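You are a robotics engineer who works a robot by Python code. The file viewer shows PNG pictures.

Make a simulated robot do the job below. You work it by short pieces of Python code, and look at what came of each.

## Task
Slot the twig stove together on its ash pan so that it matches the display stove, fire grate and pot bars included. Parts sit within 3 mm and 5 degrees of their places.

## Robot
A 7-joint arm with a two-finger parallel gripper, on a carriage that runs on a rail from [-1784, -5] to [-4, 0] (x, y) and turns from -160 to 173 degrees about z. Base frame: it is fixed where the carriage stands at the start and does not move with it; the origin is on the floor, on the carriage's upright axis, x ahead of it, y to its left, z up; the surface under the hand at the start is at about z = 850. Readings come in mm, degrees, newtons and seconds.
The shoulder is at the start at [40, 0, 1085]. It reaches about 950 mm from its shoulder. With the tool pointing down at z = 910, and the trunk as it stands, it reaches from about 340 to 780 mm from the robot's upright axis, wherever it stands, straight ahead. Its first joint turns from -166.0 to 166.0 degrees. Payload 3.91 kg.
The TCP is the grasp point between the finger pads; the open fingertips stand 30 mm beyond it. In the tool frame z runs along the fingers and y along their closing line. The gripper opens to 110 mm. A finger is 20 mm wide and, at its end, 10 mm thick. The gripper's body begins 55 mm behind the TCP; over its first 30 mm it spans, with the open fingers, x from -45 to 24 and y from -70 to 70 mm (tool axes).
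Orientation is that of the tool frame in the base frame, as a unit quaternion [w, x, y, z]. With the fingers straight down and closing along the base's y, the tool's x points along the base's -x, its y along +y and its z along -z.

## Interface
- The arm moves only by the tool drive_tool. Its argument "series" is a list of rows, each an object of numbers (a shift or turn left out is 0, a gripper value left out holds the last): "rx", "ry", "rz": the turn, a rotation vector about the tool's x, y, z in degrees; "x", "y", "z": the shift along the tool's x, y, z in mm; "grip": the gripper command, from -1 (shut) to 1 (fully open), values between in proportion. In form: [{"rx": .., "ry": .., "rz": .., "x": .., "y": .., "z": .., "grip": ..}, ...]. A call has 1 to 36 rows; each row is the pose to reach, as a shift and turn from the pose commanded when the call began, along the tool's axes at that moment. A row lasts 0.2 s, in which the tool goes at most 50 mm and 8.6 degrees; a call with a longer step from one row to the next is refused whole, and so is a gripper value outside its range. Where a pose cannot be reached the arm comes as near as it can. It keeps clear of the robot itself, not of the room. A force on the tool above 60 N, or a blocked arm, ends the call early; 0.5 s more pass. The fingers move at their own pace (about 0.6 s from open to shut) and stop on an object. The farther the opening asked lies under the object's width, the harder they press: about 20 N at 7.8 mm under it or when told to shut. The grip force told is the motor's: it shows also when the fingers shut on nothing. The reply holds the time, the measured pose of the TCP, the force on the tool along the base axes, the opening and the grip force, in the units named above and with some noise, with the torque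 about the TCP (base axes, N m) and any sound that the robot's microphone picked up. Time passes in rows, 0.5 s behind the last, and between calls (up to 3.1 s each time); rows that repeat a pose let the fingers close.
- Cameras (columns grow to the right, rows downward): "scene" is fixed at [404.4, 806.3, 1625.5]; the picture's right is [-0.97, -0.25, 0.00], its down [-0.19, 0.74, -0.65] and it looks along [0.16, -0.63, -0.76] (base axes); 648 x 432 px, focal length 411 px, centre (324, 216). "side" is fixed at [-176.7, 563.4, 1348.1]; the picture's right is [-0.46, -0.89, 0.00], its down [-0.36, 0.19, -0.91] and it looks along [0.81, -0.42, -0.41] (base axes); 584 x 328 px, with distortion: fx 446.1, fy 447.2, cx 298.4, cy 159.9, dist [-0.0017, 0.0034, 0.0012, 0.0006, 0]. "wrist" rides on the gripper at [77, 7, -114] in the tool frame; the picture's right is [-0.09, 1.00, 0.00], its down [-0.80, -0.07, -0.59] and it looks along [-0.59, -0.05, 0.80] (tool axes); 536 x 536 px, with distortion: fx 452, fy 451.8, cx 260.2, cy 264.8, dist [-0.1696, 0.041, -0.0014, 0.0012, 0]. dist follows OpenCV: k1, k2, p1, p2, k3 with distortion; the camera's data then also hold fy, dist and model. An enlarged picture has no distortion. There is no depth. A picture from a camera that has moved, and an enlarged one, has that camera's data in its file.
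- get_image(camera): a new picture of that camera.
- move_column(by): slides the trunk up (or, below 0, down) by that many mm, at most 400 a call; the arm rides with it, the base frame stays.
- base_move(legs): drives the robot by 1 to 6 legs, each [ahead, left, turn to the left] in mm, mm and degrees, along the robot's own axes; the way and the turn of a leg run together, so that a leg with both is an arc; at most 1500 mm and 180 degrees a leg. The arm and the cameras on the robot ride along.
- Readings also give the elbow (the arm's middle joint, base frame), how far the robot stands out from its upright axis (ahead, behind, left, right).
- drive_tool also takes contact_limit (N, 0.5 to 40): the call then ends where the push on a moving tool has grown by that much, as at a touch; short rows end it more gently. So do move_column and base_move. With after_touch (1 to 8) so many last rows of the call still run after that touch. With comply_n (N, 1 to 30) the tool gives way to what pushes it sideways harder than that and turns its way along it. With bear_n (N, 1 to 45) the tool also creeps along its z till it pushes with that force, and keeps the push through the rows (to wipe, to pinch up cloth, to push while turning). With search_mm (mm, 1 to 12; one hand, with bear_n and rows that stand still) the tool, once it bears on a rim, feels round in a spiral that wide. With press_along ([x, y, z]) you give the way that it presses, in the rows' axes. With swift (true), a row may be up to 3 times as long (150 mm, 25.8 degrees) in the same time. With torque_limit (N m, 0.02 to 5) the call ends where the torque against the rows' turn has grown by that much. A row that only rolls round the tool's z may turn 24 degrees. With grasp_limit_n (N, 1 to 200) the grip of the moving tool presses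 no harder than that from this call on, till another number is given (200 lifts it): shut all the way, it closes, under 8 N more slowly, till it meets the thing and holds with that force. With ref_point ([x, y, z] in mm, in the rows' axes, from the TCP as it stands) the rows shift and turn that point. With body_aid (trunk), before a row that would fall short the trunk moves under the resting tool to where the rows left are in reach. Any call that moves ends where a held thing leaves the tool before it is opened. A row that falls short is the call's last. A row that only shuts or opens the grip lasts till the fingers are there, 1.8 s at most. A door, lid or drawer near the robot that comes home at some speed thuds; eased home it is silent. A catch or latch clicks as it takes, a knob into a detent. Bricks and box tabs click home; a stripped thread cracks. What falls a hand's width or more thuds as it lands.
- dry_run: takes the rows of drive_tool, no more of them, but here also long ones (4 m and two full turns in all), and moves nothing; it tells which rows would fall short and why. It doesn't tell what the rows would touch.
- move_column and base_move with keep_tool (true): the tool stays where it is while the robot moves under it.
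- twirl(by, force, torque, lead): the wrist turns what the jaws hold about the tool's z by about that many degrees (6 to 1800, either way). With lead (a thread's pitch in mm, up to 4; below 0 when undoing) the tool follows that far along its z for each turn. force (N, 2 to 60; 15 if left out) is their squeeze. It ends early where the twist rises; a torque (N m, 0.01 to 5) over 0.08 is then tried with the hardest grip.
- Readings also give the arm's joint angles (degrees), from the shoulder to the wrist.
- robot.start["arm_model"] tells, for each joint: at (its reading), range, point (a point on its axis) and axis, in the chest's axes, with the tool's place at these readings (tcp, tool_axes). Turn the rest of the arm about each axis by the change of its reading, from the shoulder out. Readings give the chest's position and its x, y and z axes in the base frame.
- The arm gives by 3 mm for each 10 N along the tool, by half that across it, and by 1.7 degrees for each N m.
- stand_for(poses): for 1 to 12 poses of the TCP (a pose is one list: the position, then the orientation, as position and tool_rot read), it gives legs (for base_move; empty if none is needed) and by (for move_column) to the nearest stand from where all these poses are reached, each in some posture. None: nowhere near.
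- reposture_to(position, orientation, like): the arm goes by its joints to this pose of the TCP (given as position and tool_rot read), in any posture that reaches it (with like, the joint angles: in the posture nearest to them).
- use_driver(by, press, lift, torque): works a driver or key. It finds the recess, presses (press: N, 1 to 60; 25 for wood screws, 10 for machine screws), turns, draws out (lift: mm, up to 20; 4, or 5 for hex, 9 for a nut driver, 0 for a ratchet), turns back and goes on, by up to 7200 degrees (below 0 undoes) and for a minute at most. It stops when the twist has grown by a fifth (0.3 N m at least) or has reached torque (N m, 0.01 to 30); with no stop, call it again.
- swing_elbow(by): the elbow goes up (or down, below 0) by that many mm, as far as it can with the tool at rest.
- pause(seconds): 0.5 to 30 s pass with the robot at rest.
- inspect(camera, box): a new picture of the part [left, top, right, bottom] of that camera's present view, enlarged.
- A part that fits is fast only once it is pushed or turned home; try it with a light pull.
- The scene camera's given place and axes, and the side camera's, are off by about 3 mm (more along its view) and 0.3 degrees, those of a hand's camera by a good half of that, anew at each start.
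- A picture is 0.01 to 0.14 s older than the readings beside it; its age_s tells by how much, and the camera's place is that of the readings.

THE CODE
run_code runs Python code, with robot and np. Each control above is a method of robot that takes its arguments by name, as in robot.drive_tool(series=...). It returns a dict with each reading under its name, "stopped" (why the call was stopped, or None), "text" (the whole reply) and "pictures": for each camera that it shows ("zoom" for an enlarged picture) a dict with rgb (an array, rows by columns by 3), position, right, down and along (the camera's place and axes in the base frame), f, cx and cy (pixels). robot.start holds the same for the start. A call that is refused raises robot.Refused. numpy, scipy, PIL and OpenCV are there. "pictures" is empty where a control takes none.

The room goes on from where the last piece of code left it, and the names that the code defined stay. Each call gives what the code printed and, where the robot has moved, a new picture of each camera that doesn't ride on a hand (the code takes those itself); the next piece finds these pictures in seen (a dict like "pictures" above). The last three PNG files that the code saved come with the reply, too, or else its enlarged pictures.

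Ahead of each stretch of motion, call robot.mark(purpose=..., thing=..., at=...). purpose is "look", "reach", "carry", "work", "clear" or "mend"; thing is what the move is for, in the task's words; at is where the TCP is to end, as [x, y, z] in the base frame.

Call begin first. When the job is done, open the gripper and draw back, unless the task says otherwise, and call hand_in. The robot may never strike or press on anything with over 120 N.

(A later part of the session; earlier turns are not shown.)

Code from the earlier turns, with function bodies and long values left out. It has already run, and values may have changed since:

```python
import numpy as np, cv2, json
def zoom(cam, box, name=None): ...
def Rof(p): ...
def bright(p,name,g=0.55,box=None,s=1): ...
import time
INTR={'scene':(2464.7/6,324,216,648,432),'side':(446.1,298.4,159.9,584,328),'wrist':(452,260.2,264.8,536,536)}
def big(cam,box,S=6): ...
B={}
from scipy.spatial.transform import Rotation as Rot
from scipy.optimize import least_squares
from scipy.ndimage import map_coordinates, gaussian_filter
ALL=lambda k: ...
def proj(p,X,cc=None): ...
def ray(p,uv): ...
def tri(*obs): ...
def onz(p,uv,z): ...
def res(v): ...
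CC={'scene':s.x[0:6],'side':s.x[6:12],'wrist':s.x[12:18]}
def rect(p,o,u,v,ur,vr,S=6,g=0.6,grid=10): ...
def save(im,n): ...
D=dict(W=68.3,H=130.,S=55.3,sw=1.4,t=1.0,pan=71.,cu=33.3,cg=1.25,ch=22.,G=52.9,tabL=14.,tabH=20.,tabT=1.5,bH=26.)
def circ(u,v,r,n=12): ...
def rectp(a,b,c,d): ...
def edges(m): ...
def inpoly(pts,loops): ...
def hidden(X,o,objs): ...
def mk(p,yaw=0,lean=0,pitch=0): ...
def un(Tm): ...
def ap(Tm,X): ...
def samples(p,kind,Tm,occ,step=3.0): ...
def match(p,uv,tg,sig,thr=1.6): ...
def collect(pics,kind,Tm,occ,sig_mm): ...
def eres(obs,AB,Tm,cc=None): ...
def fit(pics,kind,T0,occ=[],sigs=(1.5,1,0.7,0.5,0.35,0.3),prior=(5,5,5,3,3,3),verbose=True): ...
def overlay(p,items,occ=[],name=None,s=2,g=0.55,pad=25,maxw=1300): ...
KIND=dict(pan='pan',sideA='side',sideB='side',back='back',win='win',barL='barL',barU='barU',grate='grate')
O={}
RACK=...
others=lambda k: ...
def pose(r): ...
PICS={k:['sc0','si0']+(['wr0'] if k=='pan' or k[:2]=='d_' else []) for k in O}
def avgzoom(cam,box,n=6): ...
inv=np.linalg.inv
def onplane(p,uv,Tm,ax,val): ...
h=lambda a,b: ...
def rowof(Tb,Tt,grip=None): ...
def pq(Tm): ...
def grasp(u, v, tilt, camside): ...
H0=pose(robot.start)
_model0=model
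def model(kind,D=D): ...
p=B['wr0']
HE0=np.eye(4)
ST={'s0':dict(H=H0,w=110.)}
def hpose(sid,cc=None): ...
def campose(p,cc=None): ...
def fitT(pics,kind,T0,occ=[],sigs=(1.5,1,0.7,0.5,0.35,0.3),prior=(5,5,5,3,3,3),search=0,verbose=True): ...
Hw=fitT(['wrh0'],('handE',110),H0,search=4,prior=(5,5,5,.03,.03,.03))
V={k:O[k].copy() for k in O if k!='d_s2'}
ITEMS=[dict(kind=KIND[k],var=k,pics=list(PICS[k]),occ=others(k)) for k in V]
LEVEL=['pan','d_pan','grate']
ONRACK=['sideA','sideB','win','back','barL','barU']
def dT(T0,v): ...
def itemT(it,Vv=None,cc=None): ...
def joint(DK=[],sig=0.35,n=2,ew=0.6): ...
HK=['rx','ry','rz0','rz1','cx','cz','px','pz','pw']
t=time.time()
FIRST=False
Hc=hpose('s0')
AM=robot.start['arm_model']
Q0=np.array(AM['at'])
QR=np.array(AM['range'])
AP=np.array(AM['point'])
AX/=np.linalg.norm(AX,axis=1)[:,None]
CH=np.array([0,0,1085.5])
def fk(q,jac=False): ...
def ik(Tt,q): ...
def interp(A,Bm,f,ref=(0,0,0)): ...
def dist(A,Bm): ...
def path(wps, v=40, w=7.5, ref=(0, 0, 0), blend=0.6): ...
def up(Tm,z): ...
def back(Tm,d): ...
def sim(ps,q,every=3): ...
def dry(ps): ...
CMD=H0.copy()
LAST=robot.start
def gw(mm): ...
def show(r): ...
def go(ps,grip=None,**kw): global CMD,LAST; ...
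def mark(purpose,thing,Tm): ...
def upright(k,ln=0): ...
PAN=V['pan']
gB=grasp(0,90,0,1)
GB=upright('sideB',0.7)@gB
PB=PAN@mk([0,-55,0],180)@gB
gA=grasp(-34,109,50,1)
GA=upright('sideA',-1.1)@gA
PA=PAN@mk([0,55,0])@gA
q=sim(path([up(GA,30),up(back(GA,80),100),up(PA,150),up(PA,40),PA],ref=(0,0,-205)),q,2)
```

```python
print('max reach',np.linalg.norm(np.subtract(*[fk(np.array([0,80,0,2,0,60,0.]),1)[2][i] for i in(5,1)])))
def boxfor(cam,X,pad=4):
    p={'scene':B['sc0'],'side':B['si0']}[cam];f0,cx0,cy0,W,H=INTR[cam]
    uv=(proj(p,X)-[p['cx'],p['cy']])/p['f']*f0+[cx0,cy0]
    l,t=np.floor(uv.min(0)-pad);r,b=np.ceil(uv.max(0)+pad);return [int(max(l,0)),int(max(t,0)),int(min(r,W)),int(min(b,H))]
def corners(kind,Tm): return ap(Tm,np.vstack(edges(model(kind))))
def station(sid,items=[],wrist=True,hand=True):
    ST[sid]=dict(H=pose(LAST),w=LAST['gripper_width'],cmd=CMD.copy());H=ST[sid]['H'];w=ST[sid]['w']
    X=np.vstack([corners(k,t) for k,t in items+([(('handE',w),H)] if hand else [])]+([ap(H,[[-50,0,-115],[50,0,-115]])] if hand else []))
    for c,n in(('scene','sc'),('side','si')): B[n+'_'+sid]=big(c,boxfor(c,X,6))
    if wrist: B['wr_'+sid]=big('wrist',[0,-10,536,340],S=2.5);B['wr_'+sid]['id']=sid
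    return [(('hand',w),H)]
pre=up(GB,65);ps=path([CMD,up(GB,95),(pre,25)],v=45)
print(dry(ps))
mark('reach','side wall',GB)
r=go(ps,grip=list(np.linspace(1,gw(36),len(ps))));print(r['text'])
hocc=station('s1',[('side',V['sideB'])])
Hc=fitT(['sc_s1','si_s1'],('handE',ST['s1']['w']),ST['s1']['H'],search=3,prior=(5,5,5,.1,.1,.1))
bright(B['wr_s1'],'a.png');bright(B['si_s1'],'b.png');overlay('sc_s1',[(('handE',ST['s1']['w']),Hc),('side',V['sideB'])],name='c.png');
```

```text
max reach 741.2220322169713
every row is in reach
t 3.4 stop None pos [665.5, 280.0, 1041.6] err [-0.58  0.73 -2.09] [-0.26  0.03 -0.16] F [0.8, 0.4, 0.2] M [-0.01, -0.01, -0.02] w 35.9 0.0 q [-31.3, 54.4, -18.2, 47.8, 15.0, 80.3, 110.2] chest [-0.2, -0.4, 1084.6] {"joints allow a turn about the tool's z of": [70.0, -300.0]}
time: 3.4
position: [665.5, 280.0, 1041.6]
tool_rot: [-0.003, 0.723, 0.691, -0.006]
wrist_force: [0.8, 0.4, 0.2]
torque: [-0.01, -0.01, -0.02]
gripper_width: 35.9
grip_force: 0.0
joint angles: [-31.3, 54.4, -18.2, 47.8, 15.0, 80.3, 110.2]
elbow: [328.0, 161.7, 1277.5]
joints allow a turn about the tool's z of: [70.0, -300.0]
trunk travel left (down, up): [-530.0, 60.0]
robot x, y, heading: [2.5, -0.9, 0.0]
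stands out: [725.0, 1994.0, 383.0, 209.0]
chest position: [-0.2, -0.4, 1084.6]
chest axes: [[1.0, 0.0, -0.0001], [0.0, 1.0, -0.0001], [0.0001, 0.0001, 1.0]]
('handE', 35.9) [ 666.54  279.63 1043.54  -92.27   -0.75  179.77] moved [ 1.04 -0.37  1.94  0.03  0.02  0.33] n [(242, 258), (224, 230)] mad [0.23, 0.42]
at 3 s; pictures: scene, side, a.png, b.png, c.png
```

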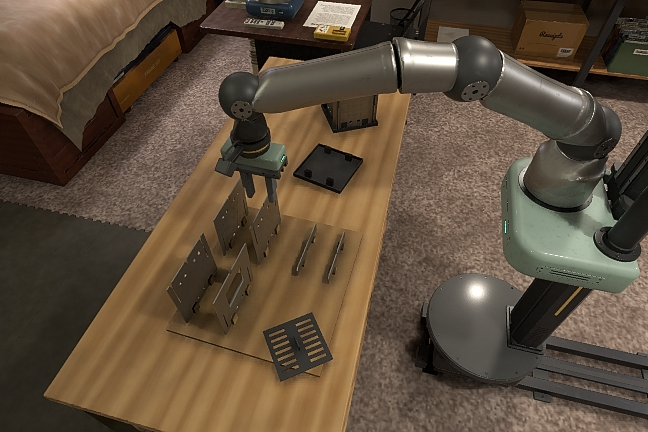

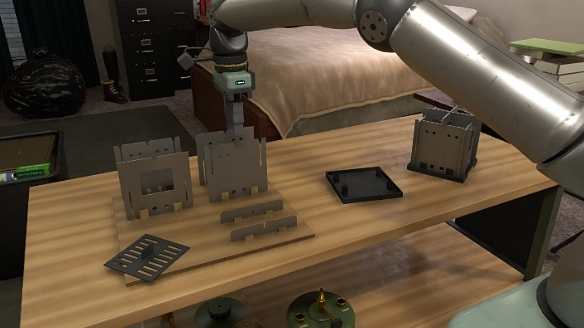

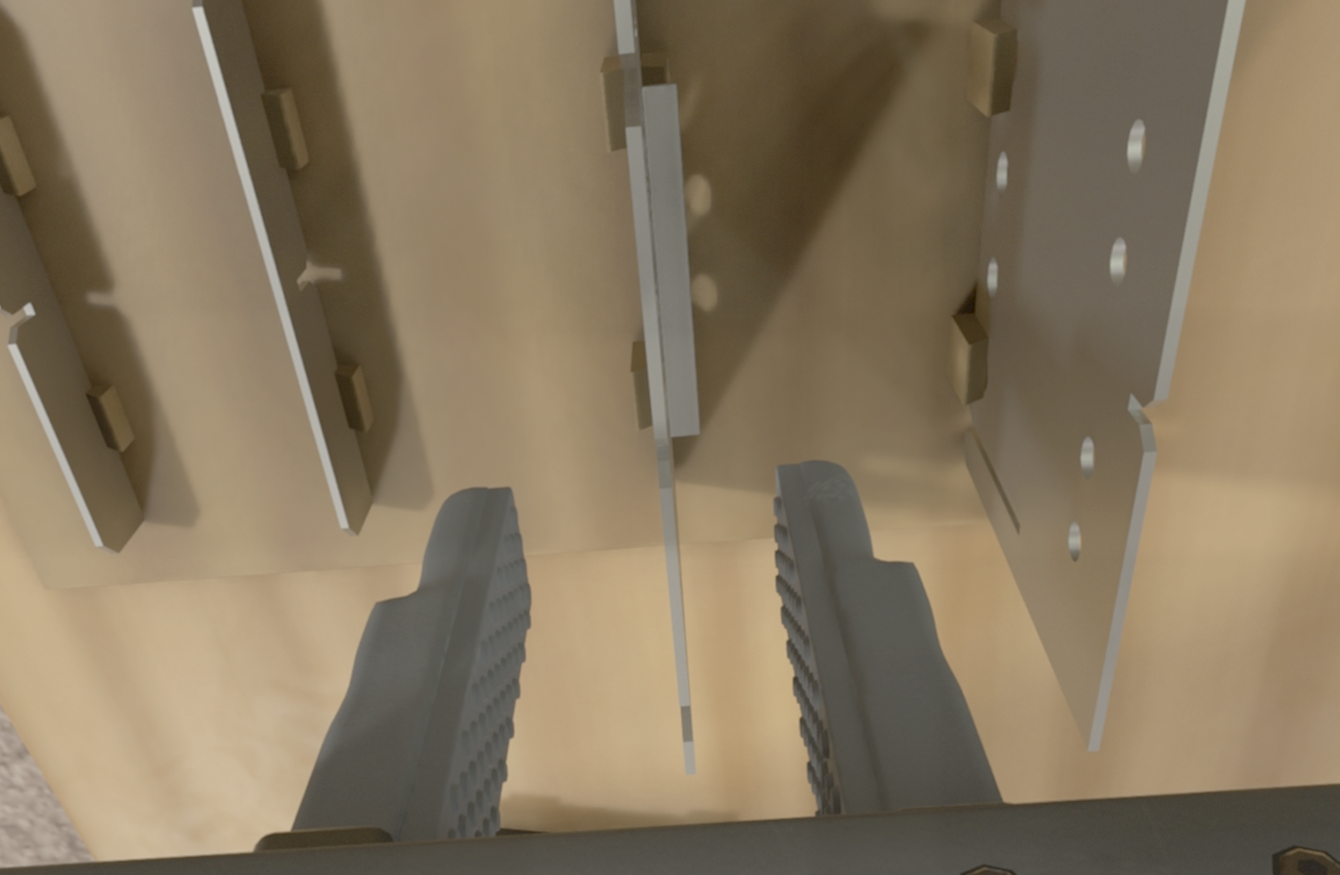

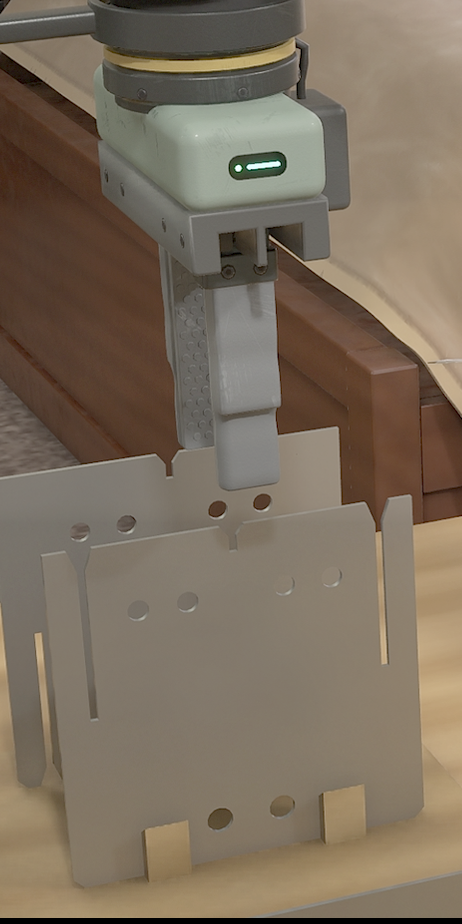

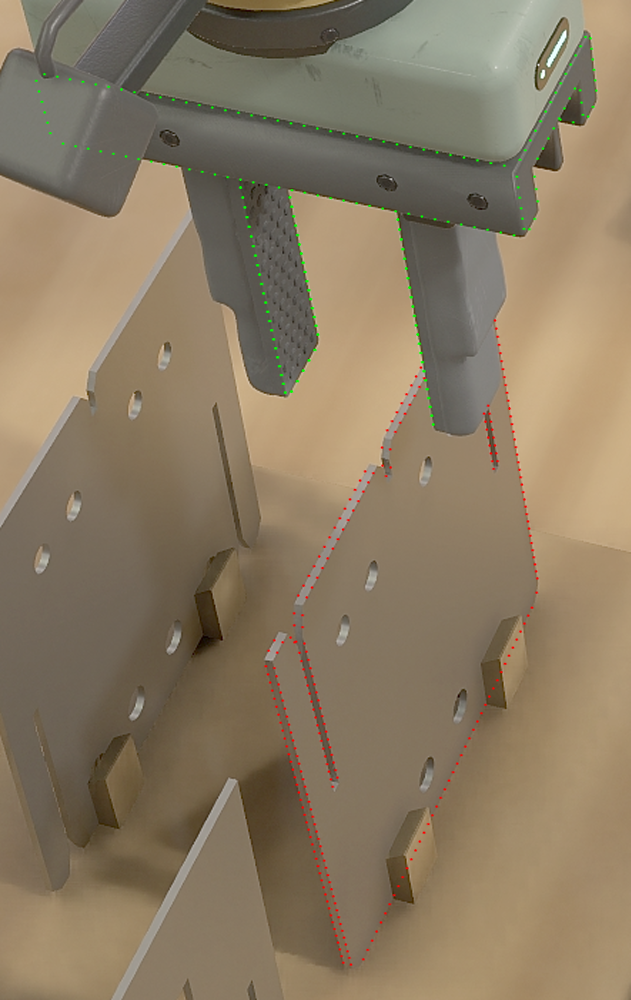

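```python
ST['s1']['read']=ST['s1']['H'];ST['s1']['H']=CMD.copy()
def setst(sid,Hc): H=ST[sid]['H'];CC[sid]=np.r_[Hc[:3,3]-H[:3,3],Rot.from_matrix(Hc[:3,:3]@H[:3,:3].T).as_rotvec(degrees=True)]
print('fk',fk(np.array(LAST['joint angles']))[:3,3],'cam-derived',B['wr_s1']['position']-CMD[:3,:3]@HE0[:3,3])
B['wr_s1']['occ']=[(('hand',36),CMD.copy())]
new=[]
for k in('sideB','back','barU','barL'):
    Tk=fitT(['wr_s1'],KIND[k],V[k],others(k),search=2,prior=(.3,.3,.3,.02,.02,.02))
    new.append(dict(kind=KIND[k],var=k,pics=['wr_s1'],occ=others(k),init={'wr_s1':Tk}))
new.append(dict(kind=('handE',35.9),sid='s1',pics=['sc_s1','si_s1','wr_s1'],occ=[],init={'sc_s1':Hc,'si_s1':Hc}))
ITEMS+=new
t=time.time();FIRST=True;joint(HK,0.35,1);FIRST=False;joint(HK,0.3,2);print(time.time()-t)
print(CC,{k:round(float(D[k]),2) for k in HK})
for k in V:
    O[k]=V[k]
    if k[:2]!='d_': print(k,un(O[k]))
print('ledge',[onplane('wr_s1',uv,V['sideB'],2,32) for uv in[(643,86),(676,84),(699,434),(671,436)]])
H1=hpose('s1')
overlay('wr_s1',[(KIND[k],V[k]) for k in('sideB','back','barU','barL')],RACK,name='a.png')
save(np.hstack([rect('si_s1',ap(H1,[0,y,0]),-H1[:3,0],-H1[:3,2],(-45,55),(-35,120),S=5) for y in(-15,-25)]),'b.png')
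```

```text
fk [ 666.14  279.47 1043.19] cam-derived [ 667.87  281.22 1043.49]
side [663.87 273.95 858.68  87.69   1.61   0.  ] moved [-0.75 -5.38 -0.02  0.    0.05  0.12] n [(225, 243)] mad [0.27]
back [749.45 275.83 858.18  87.63  -1.16  -0.23] moved [-0.04  0.07 -0.52  0.22 -0.01  0.05] n [(178, 178)] mad [0.14]
barU [574.35 283.46 858.66  87.7    0.02  -0.  ] moved [-0.45  0.29 -0.04  0.    0.    0.13] n [(121, 121)] mad [0.35]
barL [504.49 286.28 858.64  87.56  -0.02  -0.  ] moved [-0.43  0.18 -0.07  0.    0.    0.  ] n [(75, 76)] mad [0.28]
5.071813106536865
{'scene': array([ 4.16,  0.1 ,  2.07, -0.11,  0.06, -0.06]), 'side': array([-0.92, -0.57,  2.88,  0.24, -0.  ,  0.14]), 'wrist': array([ 0.21, -2.64, -4.07,  0.24, -0.  ,  0.15]), 's0': array([-0.1 , -0.12,  0.16, -0.02,  0.03,  0.  ]), 's1': array([ 0.2 ,  0.17, -0.14, -0.14,  0.  , -0.03])} {'rx': 22.62, 'ry': 54.99, 'rz0': -54.46, 'rz1': -74.67, 'cx': 13.71, 'cz': -67.14, 'px': 9.9, 'pz': 30.77, 'pw': 0.87}
pan [595.25  -5.5  852.74 -14.28  -0.01  -0.  ]
sideA [756.37 445.44 858.85  87.61   1.57  -0.  ]
sideB [664.34 279.22 858.86  87.59   1.58  -0.  ]
back [749.33 275.64 858.85  87.6   -1.19  -0.  ]
win [671.61 449.03 858.86  87.61  -1.19  -0.  ]
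barL [504.65 285.97 858.86  87.56   0.09  -0.  ]
barU [574.54 283.05 858.85  87.58   0.1    0.  ]
grate [532.84 500.86 858.79 127.79   0.    -0.  ]
ledge [array([40.19, -1.34, 32.  ]), array([39.93, -8.34, 32.  ]), array([-39.76,  -8.23,  32.  ]), array([-39.63,  -1.1 ,  32.  ])]
at 3 s; pictures: a.png, b.png
```

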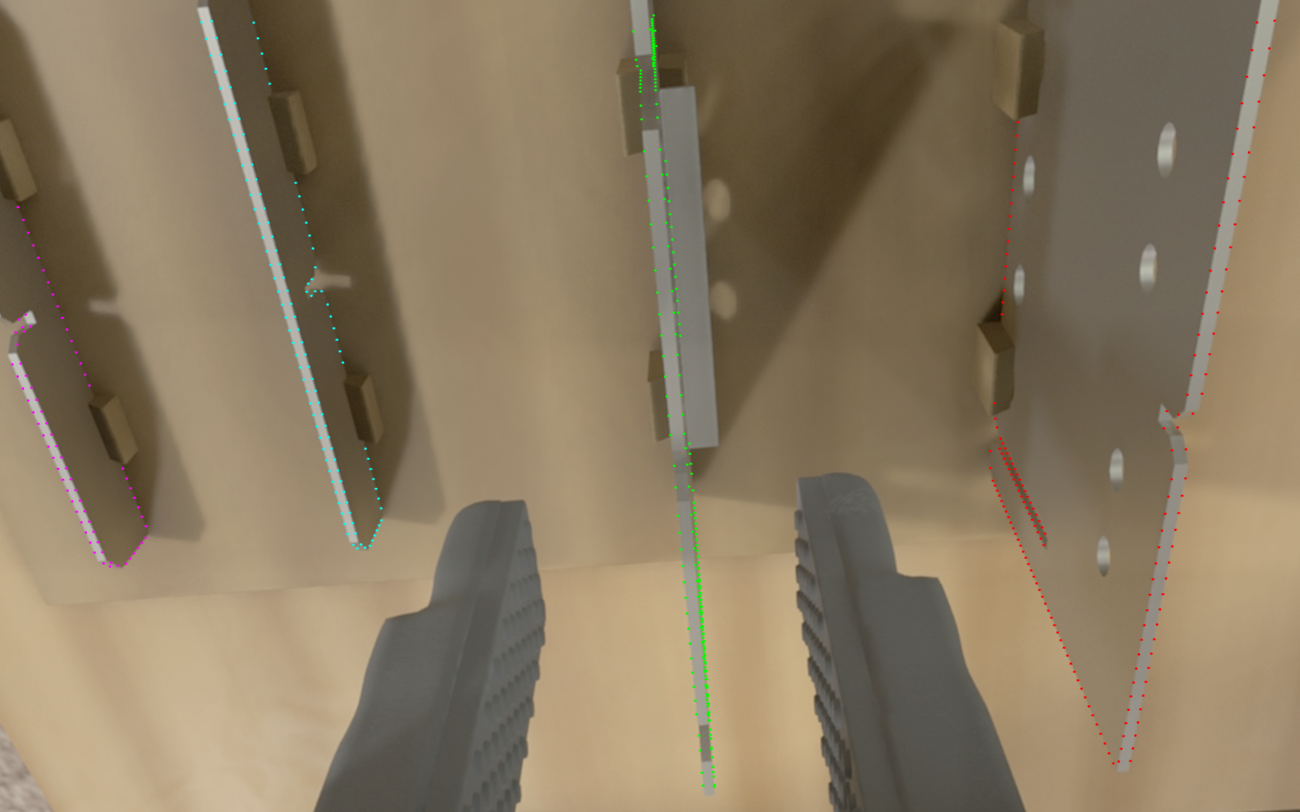

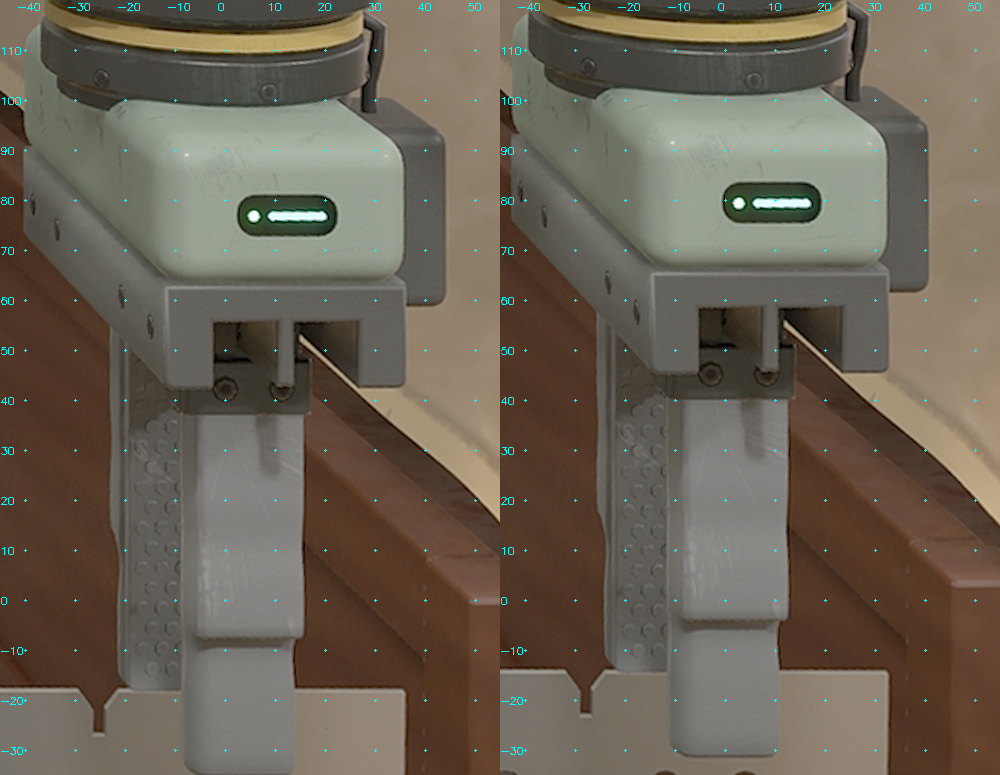

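```python
_model1=model
def model(kind,D=D):
    m=_model1(kind,D)
    if kind=='side': m=m+[([rectp(-40,40,30,32)],(-8.2,-1.1),(0,2,1),1)]
    if kind in('back','win'): m=m+[([rectp(-40,40,35.3,37.3)],(-8.2,-1.1),(0,2,1),0)]
    if isinstance(kind,tuple): m=m+[([rectp(82,102,-142,-119)],(-12,26),(0,2,1),0)]
    return m
GB=upright('sideB',0.7)@gB
mark('reach','side wall',GB)
ps=path([CMD,GB],v=22)
r=go(ps+[GB],grip=list(np.linspace(gw(34),gw(16),len(ps)))+[-1])
print(fk(np.array(r['joint angles']))[:3,3]-CMD[:3,3])
```

```text
t 5.3 stop None pos [666.0, 278.8, 977.4] err [ 0.19 -0.36 -1.45] [-0.25  0.2  -0.02] F [-0.6, -0.4, -0.1] M [0.01, -0.03, 0.03] w 1.9 19.9 q [-31.7, 57.1, -17.6, 53.2, 15.5, 72.5, 109.3] chest [-0.3, -0.5, 1084.6] {"joints allow a turn about the tool's z of": [70.0, -310.0]}
[ 0.22  0.47 -1.2 ]
at 5 s; pictures: scene, side
```

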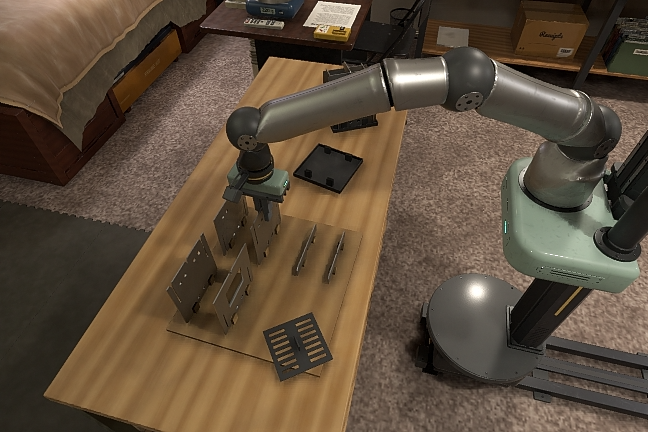

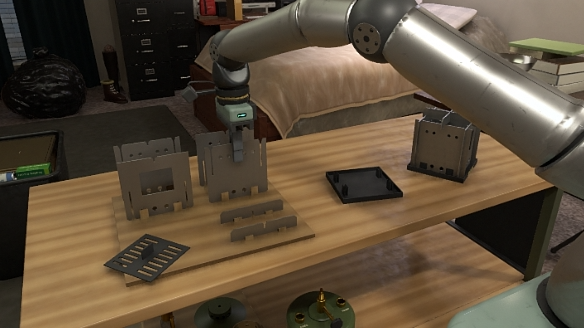

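```python
PAN=V['pan'];TB=PAN@mk([0,-55,0],180);PB=TB@gB
ps=path([CMD,(back(CMD,45),16),up(interp(CMD,PB,0.12),60),up(PB,56),(up(PB,31),16)],v=42)
print(len(ps),dry(ps))
mark('carry','side wall',PB)
r=go(ps)
def station(sid,items=[],wrist=True,hand=True):
    H=interp(CMD,fk(np.array(LAST['joint angles'])),0.5);H[2,3]+=(LAST['chest position'][2]-1084.6)/2;w=LAST['gripper_width']
    ST[sid]=dict(H=H,w=w,cmd=CMD.copy(),read=pose(LAST))
    X=np.vstack([corners(k,t) for k,t in items+([(('handE',w),H)] if hand else [])])
    for c,n in(('scene','sc'),('side','si')): B[n+'_'+sid]=big(c,boxfor(c,X,6))
    if wrist: B['wr_'+sid]=big('wrist',[0,-10,536,340],S=2.5);B['wr_'+sid]['id']=sid
    return [(('hand',w),H)]
Tp=CMD@inv(gB)
hocc=station('s2',[('side',Tp),('pan',PAN)])
Hc=fitT(['sc_s2','si_s2'],('handE',ST['s2']['w']),ST['s2']['H'],[('side',Tp)],search=3,prior=(5,5,5,.1,.1,.1));print(Hc[:3,3]-CMD[:3,3])
Tp=fitT(['sc_s2','si_s2'],'side',Tp,hocc+[('pan',PAN)],search=3)
Pn=fitT(['sc_s2','si_s2'],'pan',PAN,hocc+[('side',Tp)],sigs=(.35,.3))
print('rel',un(inv(TB)@Tp))
overlay('sc_s2',[('side',Tp),('pan',Pn)],hocc,name='a.png');overlay('si_s2',[('side',Tp),('pan',Pn)],hocc,name='b.png');bright(B['wr_s2'],'c.png')
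```

```text
17 every row is in reach
t 9.2 stop None pos [582.4, -59.1, 1002.9] err [ 0.72 -0.31 -0.85] [0.01 0.   0.03] F [-0.8, -0.4, -2.5] M [-0.01, -0.02, 0.01] w 1.9 20.1 q [2.5, 31.8, -5.1, 94.2, 3.3, 54.2, 5.5] chest [-0.3, -0.5, 1084.6] {"joints allow a turn about the tool's z of": [210.0, -220.0]}
('handE', 1.9) [ 582.55  -59.08 1005.03  -14.26   -0.11  179.98] moved [ 0.58 -0.03  1.5  -0.1  -0.01  0.01] n [(186, 186), (196, 201)] mad [0.32, 0.33]
[ 0.88 -0.29  1.29]
side [581.65 -58.95 884.3  165.73   0.05  -0.33] moved [-0.04 -0.14  0.56  0.04  0.33  0.01] n [(379, 387), (355, 364)] mad [0.18, 0.11]
pan [595.24  -5.52 852.76 -14.27  -0.04  -0.04] moved [-0.02 -0.01  0.02 -0.04 -0.03  0.02] n [(695, 714), (700, 736)] mad [0.13, 0.27]
rel [-0.    0.15 31.56  0.01  0.05 -0.33]
at 9 s; pictures: scene, side, a.png, b.png, c.png
```

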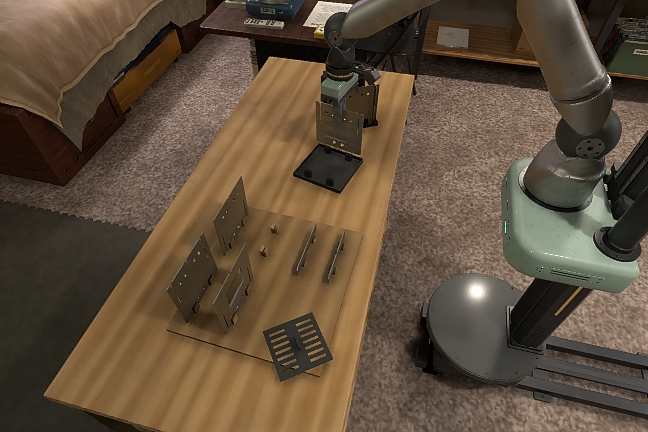

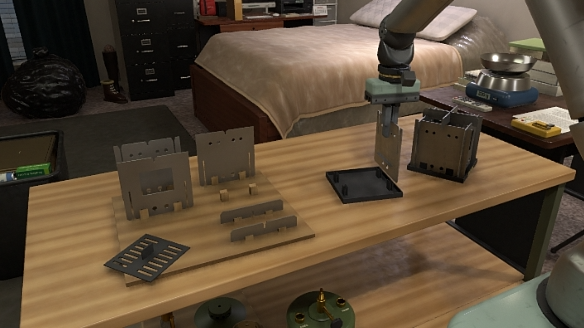

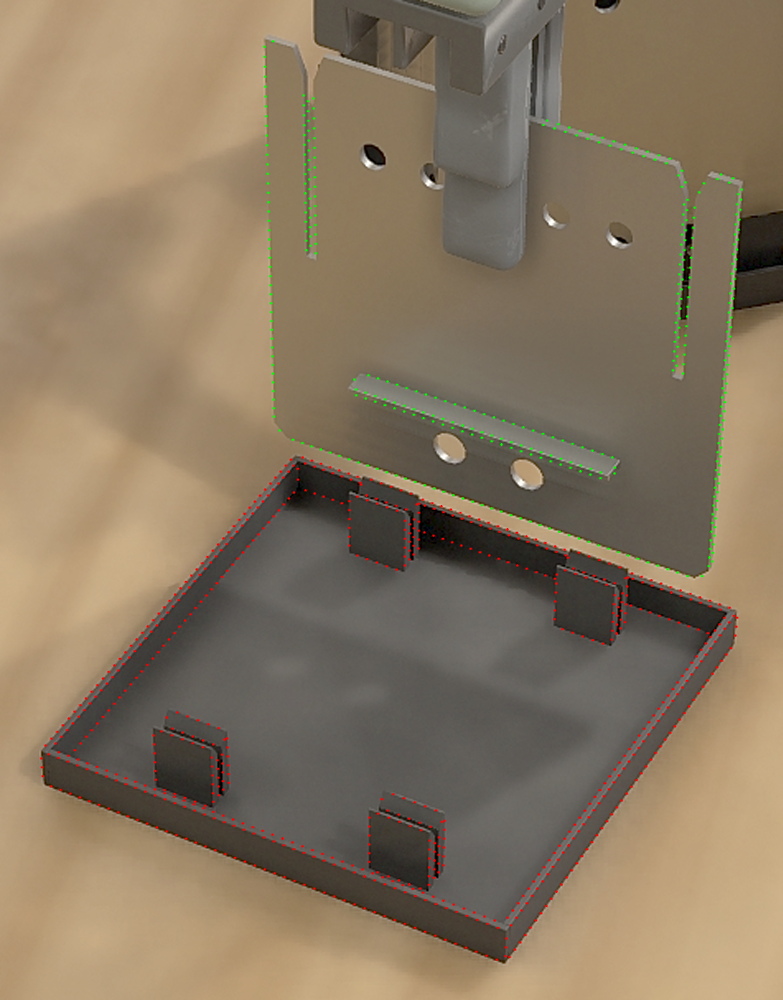

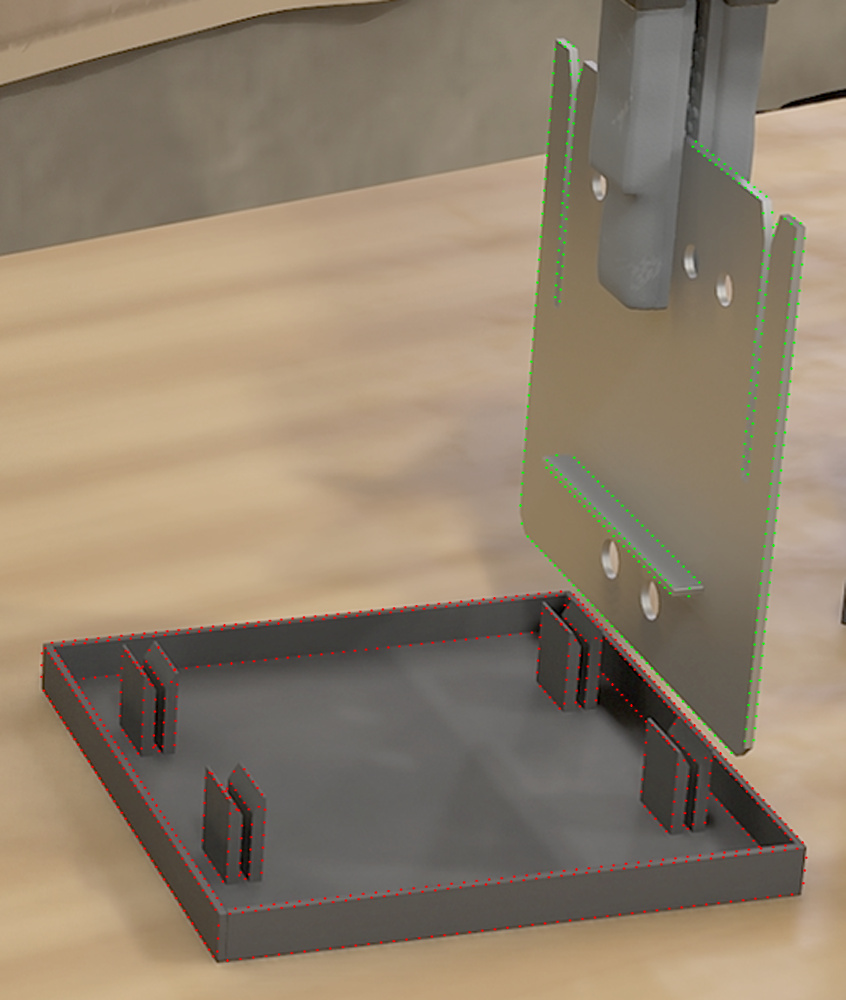

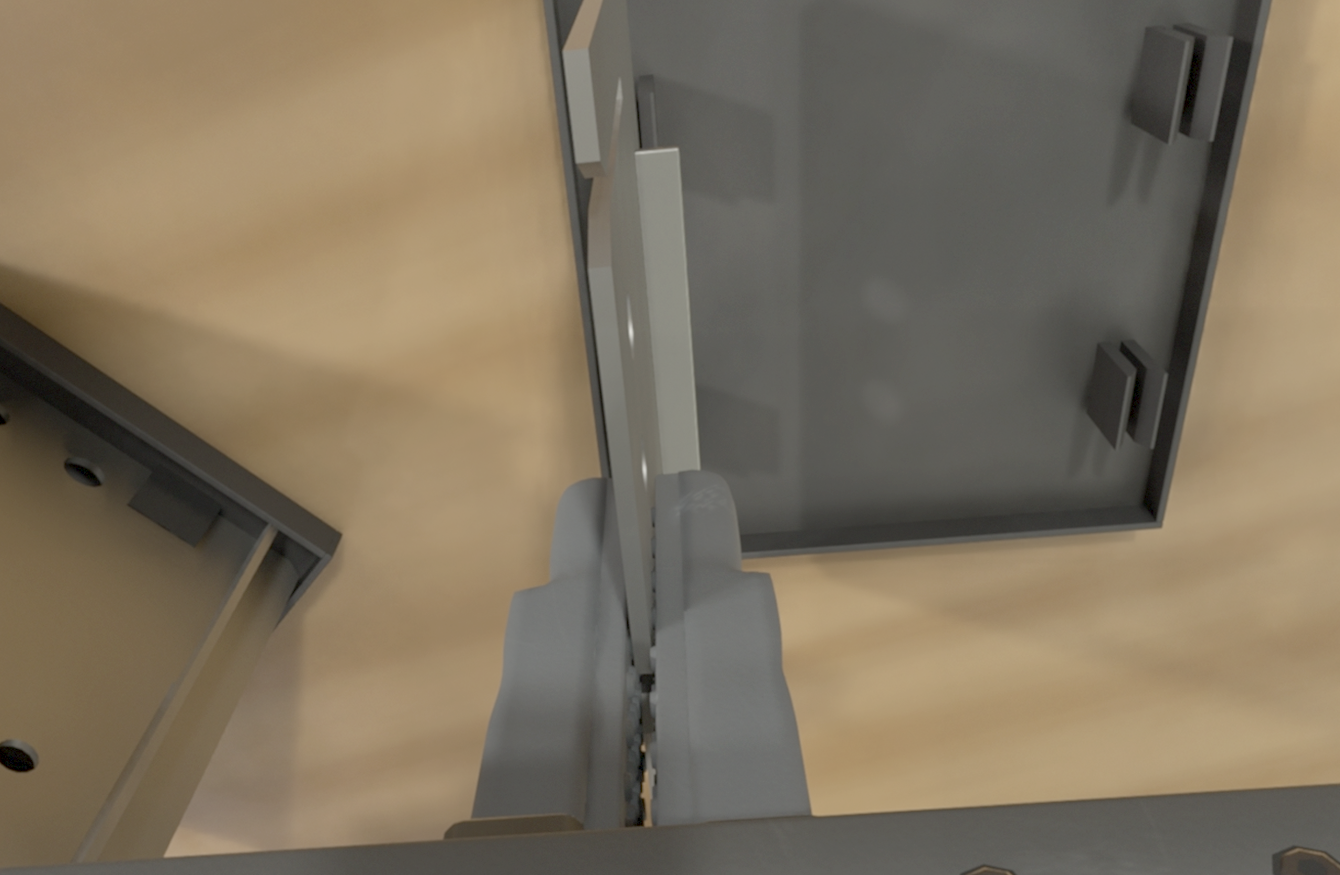

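```python
def corrected(Tnow,Tgoal): return Tgoal@inv(Tnow)@CMD
PB=corrected(Tp,TB);hold=inv(CMD)@Tp
ps=path([CMD,(up(PB,22),5),(up(PB,3),5),(up(PB,-1.5),2.5)],blend=0.3)
mark('carry','side wall',PB)
r=go(ps,contact_limit=7)
def look(sid,items,wrist=False,hand=False):
    return station(sid,items,wrist=wrist,hand=hand),['sc_'+sid,'si_'+sid]
hocc,pp=look('s3',[('side',TB),('pan',PAN)])
Tp=fitT(pp,'side',CMD@hold,hocc+[('pan',PAN)],search=3)
Pn=fitT(pp,'pan',PAN,hocc+[('side',Tp)],sigs=(.5,.35,.3))
print('rel',un(inv(Pn@mk([0,-55,0],180))@Tp))
overlay(pp[0],[('side',Tp),('pan',Pn)],hocc,name='a.png');
```

```text
t 11.3 stop None pos [581.9, -59.4, 971.6] err [ 0.88 -0.83  0.91] [0.13 0.09 0.05] F [0.8, 0.2, 1.8] M [0.01, -0.17, 0.02] w 1.9 20.1 q [2.8, 34.1, -4.8, 96.0, 3.8, 49.7, 5.1] chest [-0.2, -0.5, 1084.7] {"joints allow a turn about the tool's z of": [210.0, -220.0]}
side [581.64 -58.41 852.81 165.71  -0.29  -0.1 ] moved [-0.04  0.4   1.57  0.32  0.03 -0.01] n [(364, 368), (322, 339)] mad [0.19, 0.1]
pan [595.22  -5.44 852.8  -14.27  -0.03  -0.03] moved [-0.03  0.06  0.06 -0.03 -0.02  0.02] n [(539, 556), (561, 587)] mad [0.11, 0.31]
rel [ 0.11 -0.32 -0.02 -0.02 -0.32 -0.14]
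at 11 s; pictures: scene, side, a.png
```

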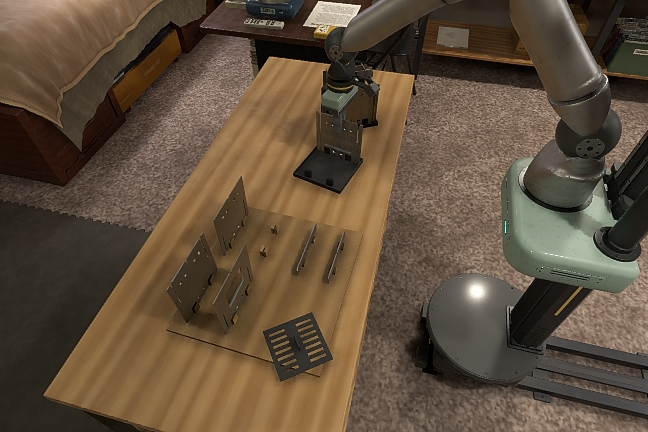

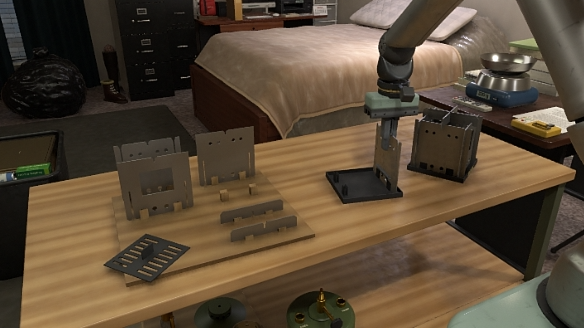

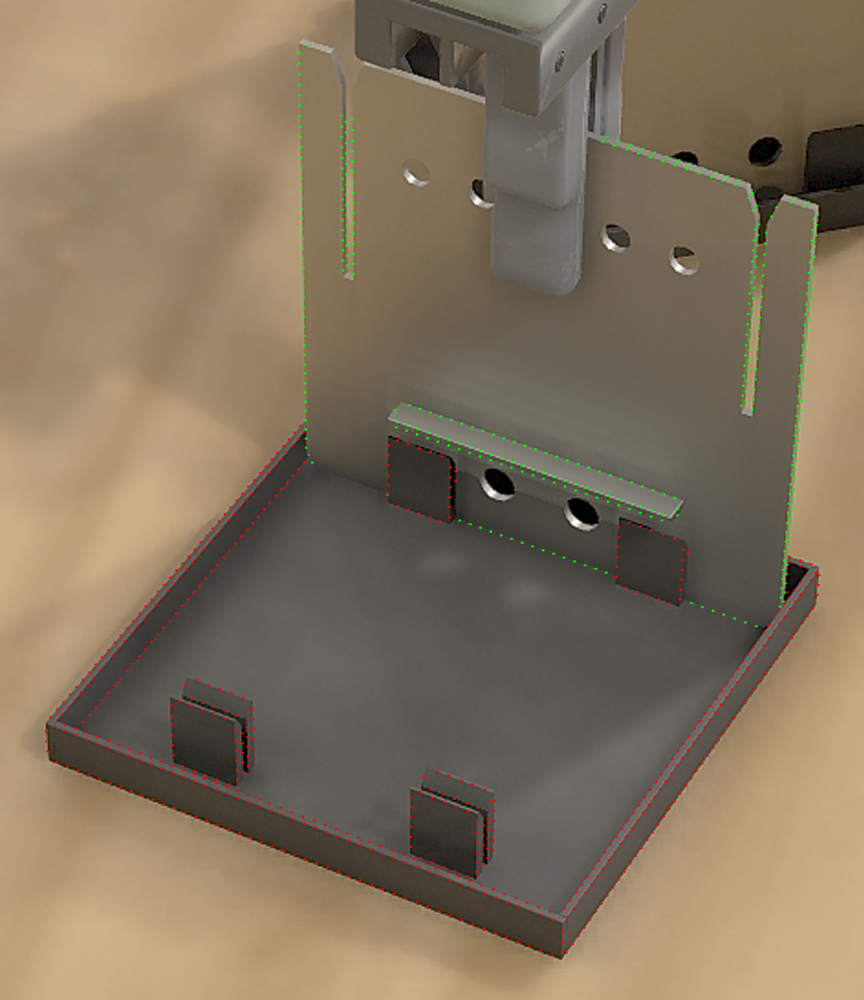

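```python
QN=np.array(LAST['joint angles'])
outl=model('side')[0][0]
def patch(g):
    xs,zs=np.meshgrid(np.arange(-9.75,10,.5),np.arange(-44,30,.5));p=ap(g,np.c_[xs.ravel(),0*xs.ravel(),zs.ravel()])[:,[0,2]];p=p[inpoly(p,outl)];c=p.mean(0)
    return len(p)*.25,c,np.linalg.norm(p-c,axis=1).mean()
def leaned(k,ln): return upright(k)@mk([0,0,9])@mk([0,0,0],0,ln)@mk([0,0,-9])
for ln in(-1.4,-2.2):
  for tl in(38,40,42,45,48,50,53,56):
    a=np.radians(tl);v=130+3.0-88*np.cos(a)+45*np.sin(a)
    for u in np.arange(0,-70,-.5):
        g=grasp(u,v,tl,1);wr=ap(leaned('sideA',ln)@g,[0,0,-205])
        if np.linalg.norm(wr-[39.7,-.5,1085])<739.5: break
    A_,c,re=patch(g);print(ln,tl,u,round(v,1),'area',A_,c,'reff',round(re,1),'mu needed',round(2.7*abs(c[0])/(40*re),2))
for u in(-30,-20,-10,0,10,20,40):
    GA=leaned('sideA',-2.2)@grasp(u,103,45,1);wr=ap(GA,[0,0,-205])
    print(u,np.linalg.norm(wr-[39.7,-.5,1085]).round(1),dry([up(CMD,70),up(back(GA,60),20),back(GA,30),GA]))
```

```text
-1.4 38 -69.5 91.4 area 40.0 [-65.93  98.74] reff 2.7 mu needed 1.63
-1.4 40 -65.5 94.5 area 101.5 [-64.67 102.32] reff 4.3 mu needed 1.01
-1.4 42 -59.0 97.7 area 245.5 [-63.12 105.92] reff 6.9 mu needed 0.62
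-1.4 45 -50.0 102.6 area 426.75 [-59.02 113.13] reff 9.1 mu needed 0.44
-1.4 48 -41.0 107.6 area 498.5 [-52.09 116.87] reff 10.0 mu needed 0.35
-1.4 50 -35.5 110.9 area 504.5 [-46.94 119.25] reff 9.8 mu needed 0.32
-1.4 53 -27.5 116.0 area 422.75 [-37.65 121.83] reff 8.3 mu needed 0.3
-1.4 56 -20.0 121.1 area 313.0 [-30.4  124.31] reff 7.8 mu needed 0.26
-2.2 38 -62.5 91.4 area 177.0 [-63.72  99.94] reff 5.7 mu needed 0.75
-2.2 40 -56.0 94.5 area 330.0 [-61.98 104.35] reff 8.1 mu needed 0.51
-2.2 42 -49.5 97.7 area 468.0 [-58.78 109.93] reff 9.9 mu needed 0.4
-2.2 45 -40.5 102.6 area 576.25 [-52.28 114.1 ] reff 10.8 mu needed 0.33
-2.2 48 -31.5 107.6 area 593.25 [-43.95 117.7 ] reff 10.5 mu needed 0.28
-2.2 50 -26.0 110.9 area 542.75 [-37.59 119.44] reff 9.5 mu needed 0.27
-2.2 53 -18.5 116.0 area 457.75 [-29.92 122.25] reff 9.0 mu needed 0.22
-2.2 56 -11.5 121.1 area 313.0 [-21.9  124.31] reff 7.8 mu needed 0.19
-30 743.3 every row is in reach
-20 747.1 every row is in reach
-10 751.0 would fall short: row 4 (row 4: the arm is stretched; short by 20.0 mm and 0.0 degrees; no clear posture reaches the last pose from here; it does with the tool turned by [21.0, -16.0, -14.0] degrees about the base axes; with body_aid the robot looks for a place from which the rows are in reach)
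0 755.0 would fall short: row 4 (row 4: the arm is stretched; short by 30.0 mm and 0.0 degrees; no clear posture reaches the last pose from here; it does with the tool turned by [21.0, -16.0, -14.0] degrees about the base axes; with body_aid the robot looks for a place from which the rows are in reach)
10 759.2 would fall short: row 2, 3, 4 (row 2: the arm is stretched; short by 5.0 mm and 1.0 degrees; no clear posture reaches the last pose from here; it does with the tool turned by [21.0, -16.0, -14.0] degrees about the base axes; with body_aid the robot looks for a place from which the rows are in reach)
20 763.5 would fall short: row 2, 3, 4 (row 2: the arm is stretched; short by 16.0 mm and 3.0 degrees; no clear posture reaches the last pose from here; it does with the tool turned by [21.0, -16.0, -14.0] degrees about the base axes; with body_aid the robot looks for a place from which the rows are in reach)
40 772.3 would fall short: row 2, 3, 4 (row 2: the arm is stretched; short by 40.0 mm and 7.0 degrees; no clear posture reaches the last pose from here; it does with the tool turned by [0.0, -21.0, -21.0] degrees about the base axes; with body_aid the robot looks for a place from which the rows are in reach)
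at 11 s; pictures: scene, side
```

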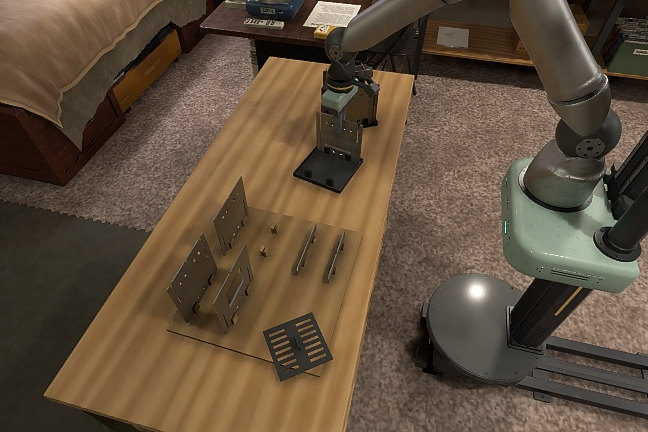

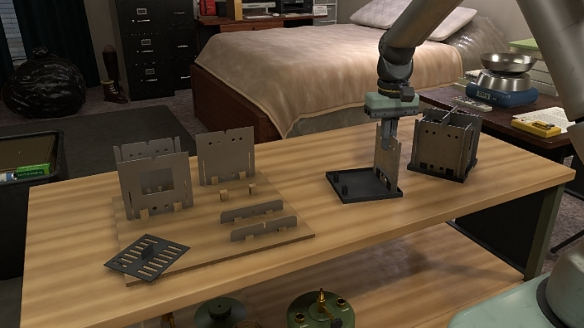

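```python
from scipy.spatial import cKDTree
def cloud(m,st=1.5):
    out=[]
    for loops,(w0,w1),ax,e in m:
        if e==2: continue
        q=np.array(loops[0]);lo,hi=q.min(0),q.max(0)
        g=np.stack(np.meshgrid(np.arange(lo[0],hi[0],st),np.arange(lo[1],hi[1],st)),-1).reshape(-1,2);g=g[inpoly(g,loops)]
        b=np.vstack([np.linspace(L[i],L[(i+1)%len(L)],2+int(np.linalg.norm(np.subtract(L[i],L[(i+1)%len(L)]))/st)) for L in loops for i in range(len(L))])
        p=np.vstack([np.c_[g,np.full(len(g),w)] for w in(w0,w1)]+[np.c_[b,np.full(len(b),w)] for w in np.linspace(w0,w1,2+int((w1-w0)/st))])
        x=np.zeros_like(p);x[:,list(ax)]=p;out.append(x)
    return np.vstack(out)
def handbody():
    return cloud([([rectp(-23,23,-56,56)],(-102,-54.5),(0,1,2),0),([rectp(-45,-22,-16,16)],(-97,-57.5),(0,1,2),0),([circ(0,0,38,16)],(-170,-100),(0,1,2),0),([circ(0,0,52,16)],(-255,-160),(0,1,2),0),([rectp(30,108,-12,26)],(-148,-102),(0,1,2),0)],3)
def fingers(w):
    w=w/2;return cloud([([[(s*w,30.7),(s*(w+10),30.7),(s*(w+10),5),(s*(w+14),3),(s*(w+15),-55),(s*w,-55)]],(-10.5,10.5),(1,2,0),0) for s in(-1,1)],2)
HB=handbody();CL={}
def cl(kind):
    if kind not in CL: CL[kind]=cloud(model(kind))
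    return CL[kind]
WORLD={k:(KIND[k],O[k]) for k in O};WORLD.update({'rack%d'%i:x for i,x in enumerate([('rack',upright(k)) for k in('sideA','sideB','back','win')]+[('rackb',upright(k)) for k in('barL','barU')])})
def clear(ps,w,held=None,skip=(),lim=25):
    ps=[CMD]+list(ps);ds=[interp(a,b,f) for a,b in zip(ps[:-1],ps[1:]) for f in(.33,.67,1)];res=[]
    parts=[('body',HB),('fing',fingers(w))]+([('held',ap(held[1],cl(held[0])[::3]))] if held else [])
    for k,(kd,Tm) in WORLD.items():
        if k in skip: continue
        tr=cKDTree(ap(Tm,cl(kd)))
        for n,pts in parts:
            d=[tr.query(ap(t,pts),distance_upper_bound=lim)[0].min() for t in ds]
            if min(d)<lim: res.append('%s-%s %.1f@%d'%(n,k,min(d),np.argmin(d)//3))
    print('clear(%d rows):'%(len(ps)-1),res)
WORLD['sideB']=('side',Tp)
gA=grasp(-35,107.8,48,1);GA=leaned('sideA',-2.0)@gA
print(np.linalg.norm(ap(GA,[0,0,-205])-[39.7,-.5,1085]))
preA=back(GA,22)
ps=path([CMD,(up(CMD,65),25),up(back(GA,75),12),(preA,20)],v=45)
clear(ps+[GA],30);q=sim(ps+[GA],QN);print(dry(ps+[GA]))
```

```text
739.0540325992671
clear(20 rows): ['fing-sideA 6.2@19', 'fing-sideB 13.0@2', 'body-back 2.9@19', 'fing-back 21.7@19']
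0 [581. -59. 981.] [ 3. 33. -5. 96.  4. 51.  5.] 0.0 0.0
3 [ 591.  -35. 1036.] [ 1. 31. -5. 90.  6. 61. 11.] 0.0 0.0
6 [ 632.   63. 1040.] [-3. 40. -3. 75. 17. 72. 31.] 0.0 0.0
9 [ 673.  161. 1043.] [-6. 48. -1. 62. 29. 76. 53.] 0.0 0.0
12 [ 715.  259. 1046.] [-10.  57.   2.  49.  40.  73.  75.] 0.0 0.0
15 [ 746.  342. 1038.] [-14.  65.   3.  37.  47.  67.  92.] 0.0 0.0
18 [ 749.  372. 1001.] [-17.  71.   3.  31.  47.  66.  93.] 0.0 0.0
19 [750. 388. 987.] [-18.  75.   2.  25.  46.  66.  96.] 0.0 0.0
every row is in reach
at 11 s; pictures: scene, side
```

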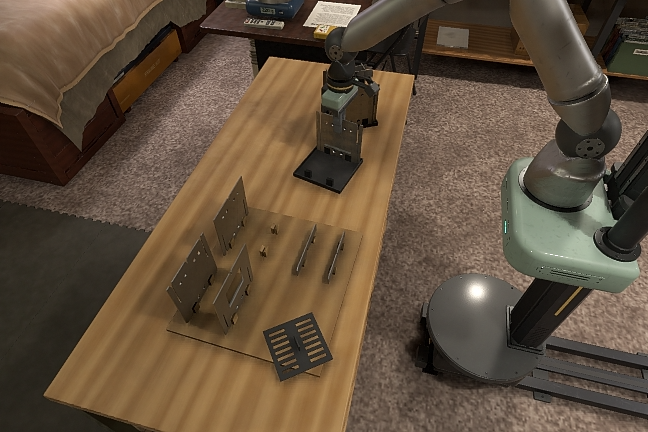

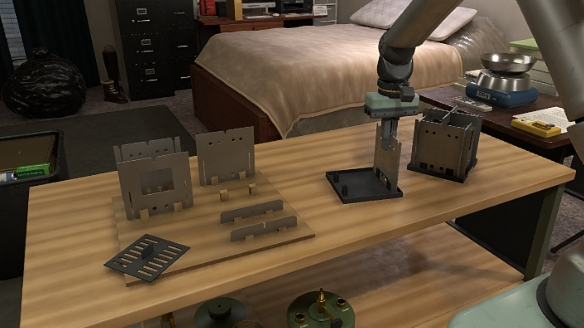

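```python
top=up(CMD,62);mark('clear','side wall',top)
r=go([CMD]+path([CMD,top],v=28),grip=gw(32))
ps=path([CMD,up(back(GA,75),12),(preA,20)],v=45)
mark('reach','second side wall',GA)
r=go(ps)
hocc,pp=look('s4',[('side',V['sideA']),('back',V['back'])],wrist=True,hand=True)
Hc=fitT(pp,('handE',ST['s4']['w']),ST['s4']['H'],others('sideB'),search=4,prior=(5,5,5,.1,.1,.1));print('hand vs cmd',Hc[:3,3]-CMD[:3,3],Rot.from_matrix(Hc[:3,:3]@CMD[:3,:3].T).as_rotvec(degrees=True),'fk',fk(np.array(r['joint angles']))[:3,3]-CMD[:3,3])
overlay(pp[1],[(('handE',ST['s4']['w']),Hc),('side',V['sideA']),('back',V['back'])],name='a.png');overlay('wr_s4',[('side',V['sideA']),('win',V['win']),(('handE',32),ST['s4']['H'])],name='b.png',pad=200)
_,p2=look('s4b',[('side',TB),('pan',PAN)])
W1=fitT(p2,'side',TB,[('pan',PAN)],sigs=(2,1.5,1,.7,.5,.35,.3));print('rel',un(inv(TB)@W1));overlay(p2[0],[('side',W1),('pan',PAN)],name='c.png');
```

```text
t 13.3 stop None pos [581.0, -58.6, 1033.1] err [-0.02 -0.03  0.41] [ 0.1  -0.13  0.05] F [-0.2, -0.6, 0.7] M [0.0, -0.02, 0.0] w 31.9 0.0 q [2.5, 29.3, -5.1, 93.1, 3.2, 57.3, 5.6] chest [-0.4, -0.5, 1084.6] {"joints allow a turn about the tool's z of": [210.0, -220.0]}
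t 17.1 stop None pos [747.7, 371.5, 1000.3] err [-0.94 -0.56 -1.07] [-0.06 -0.12  0.38] F [0.3, 0.7, 0.5] M [0.04, -0.01, -0.02] w 31.9 0.0 q [-16.6, 71.0, 3.7, 30.6, 45.4, 65.7, 93.6] chest [-0.3, -0.5, 1084.6] {"joints allow a turn about the tool's z of": [80.0, -270.0]}
('handE', 31.9) [ 748.47  371.21 1000.99  -92.2     2.   -132.13] moved [ 0.09 -1.22 -0.38 -0.14  0.03  0.01] n [(299, 300), (237, 239)] mad [0.36, 0.19]
hand vs cmd [-0.17 -0.85 -0.37] [-0.13  0.    0.18] fk [-0.52  0.75  0.02]
side [581.02 -58.69 852.86 165.66   1.54  -0.09] moved [-0.67  0.12  0.12 -1.46  0.47 -0.06] n [(346, 422), (368, 375)] mad [0.22, 0.11]
rel [ 0.67  0.05  0.12 -0.06  1.53 -0.1 ]
at 17 s; pictures: scene, side, a.png, b.png, c.png
```

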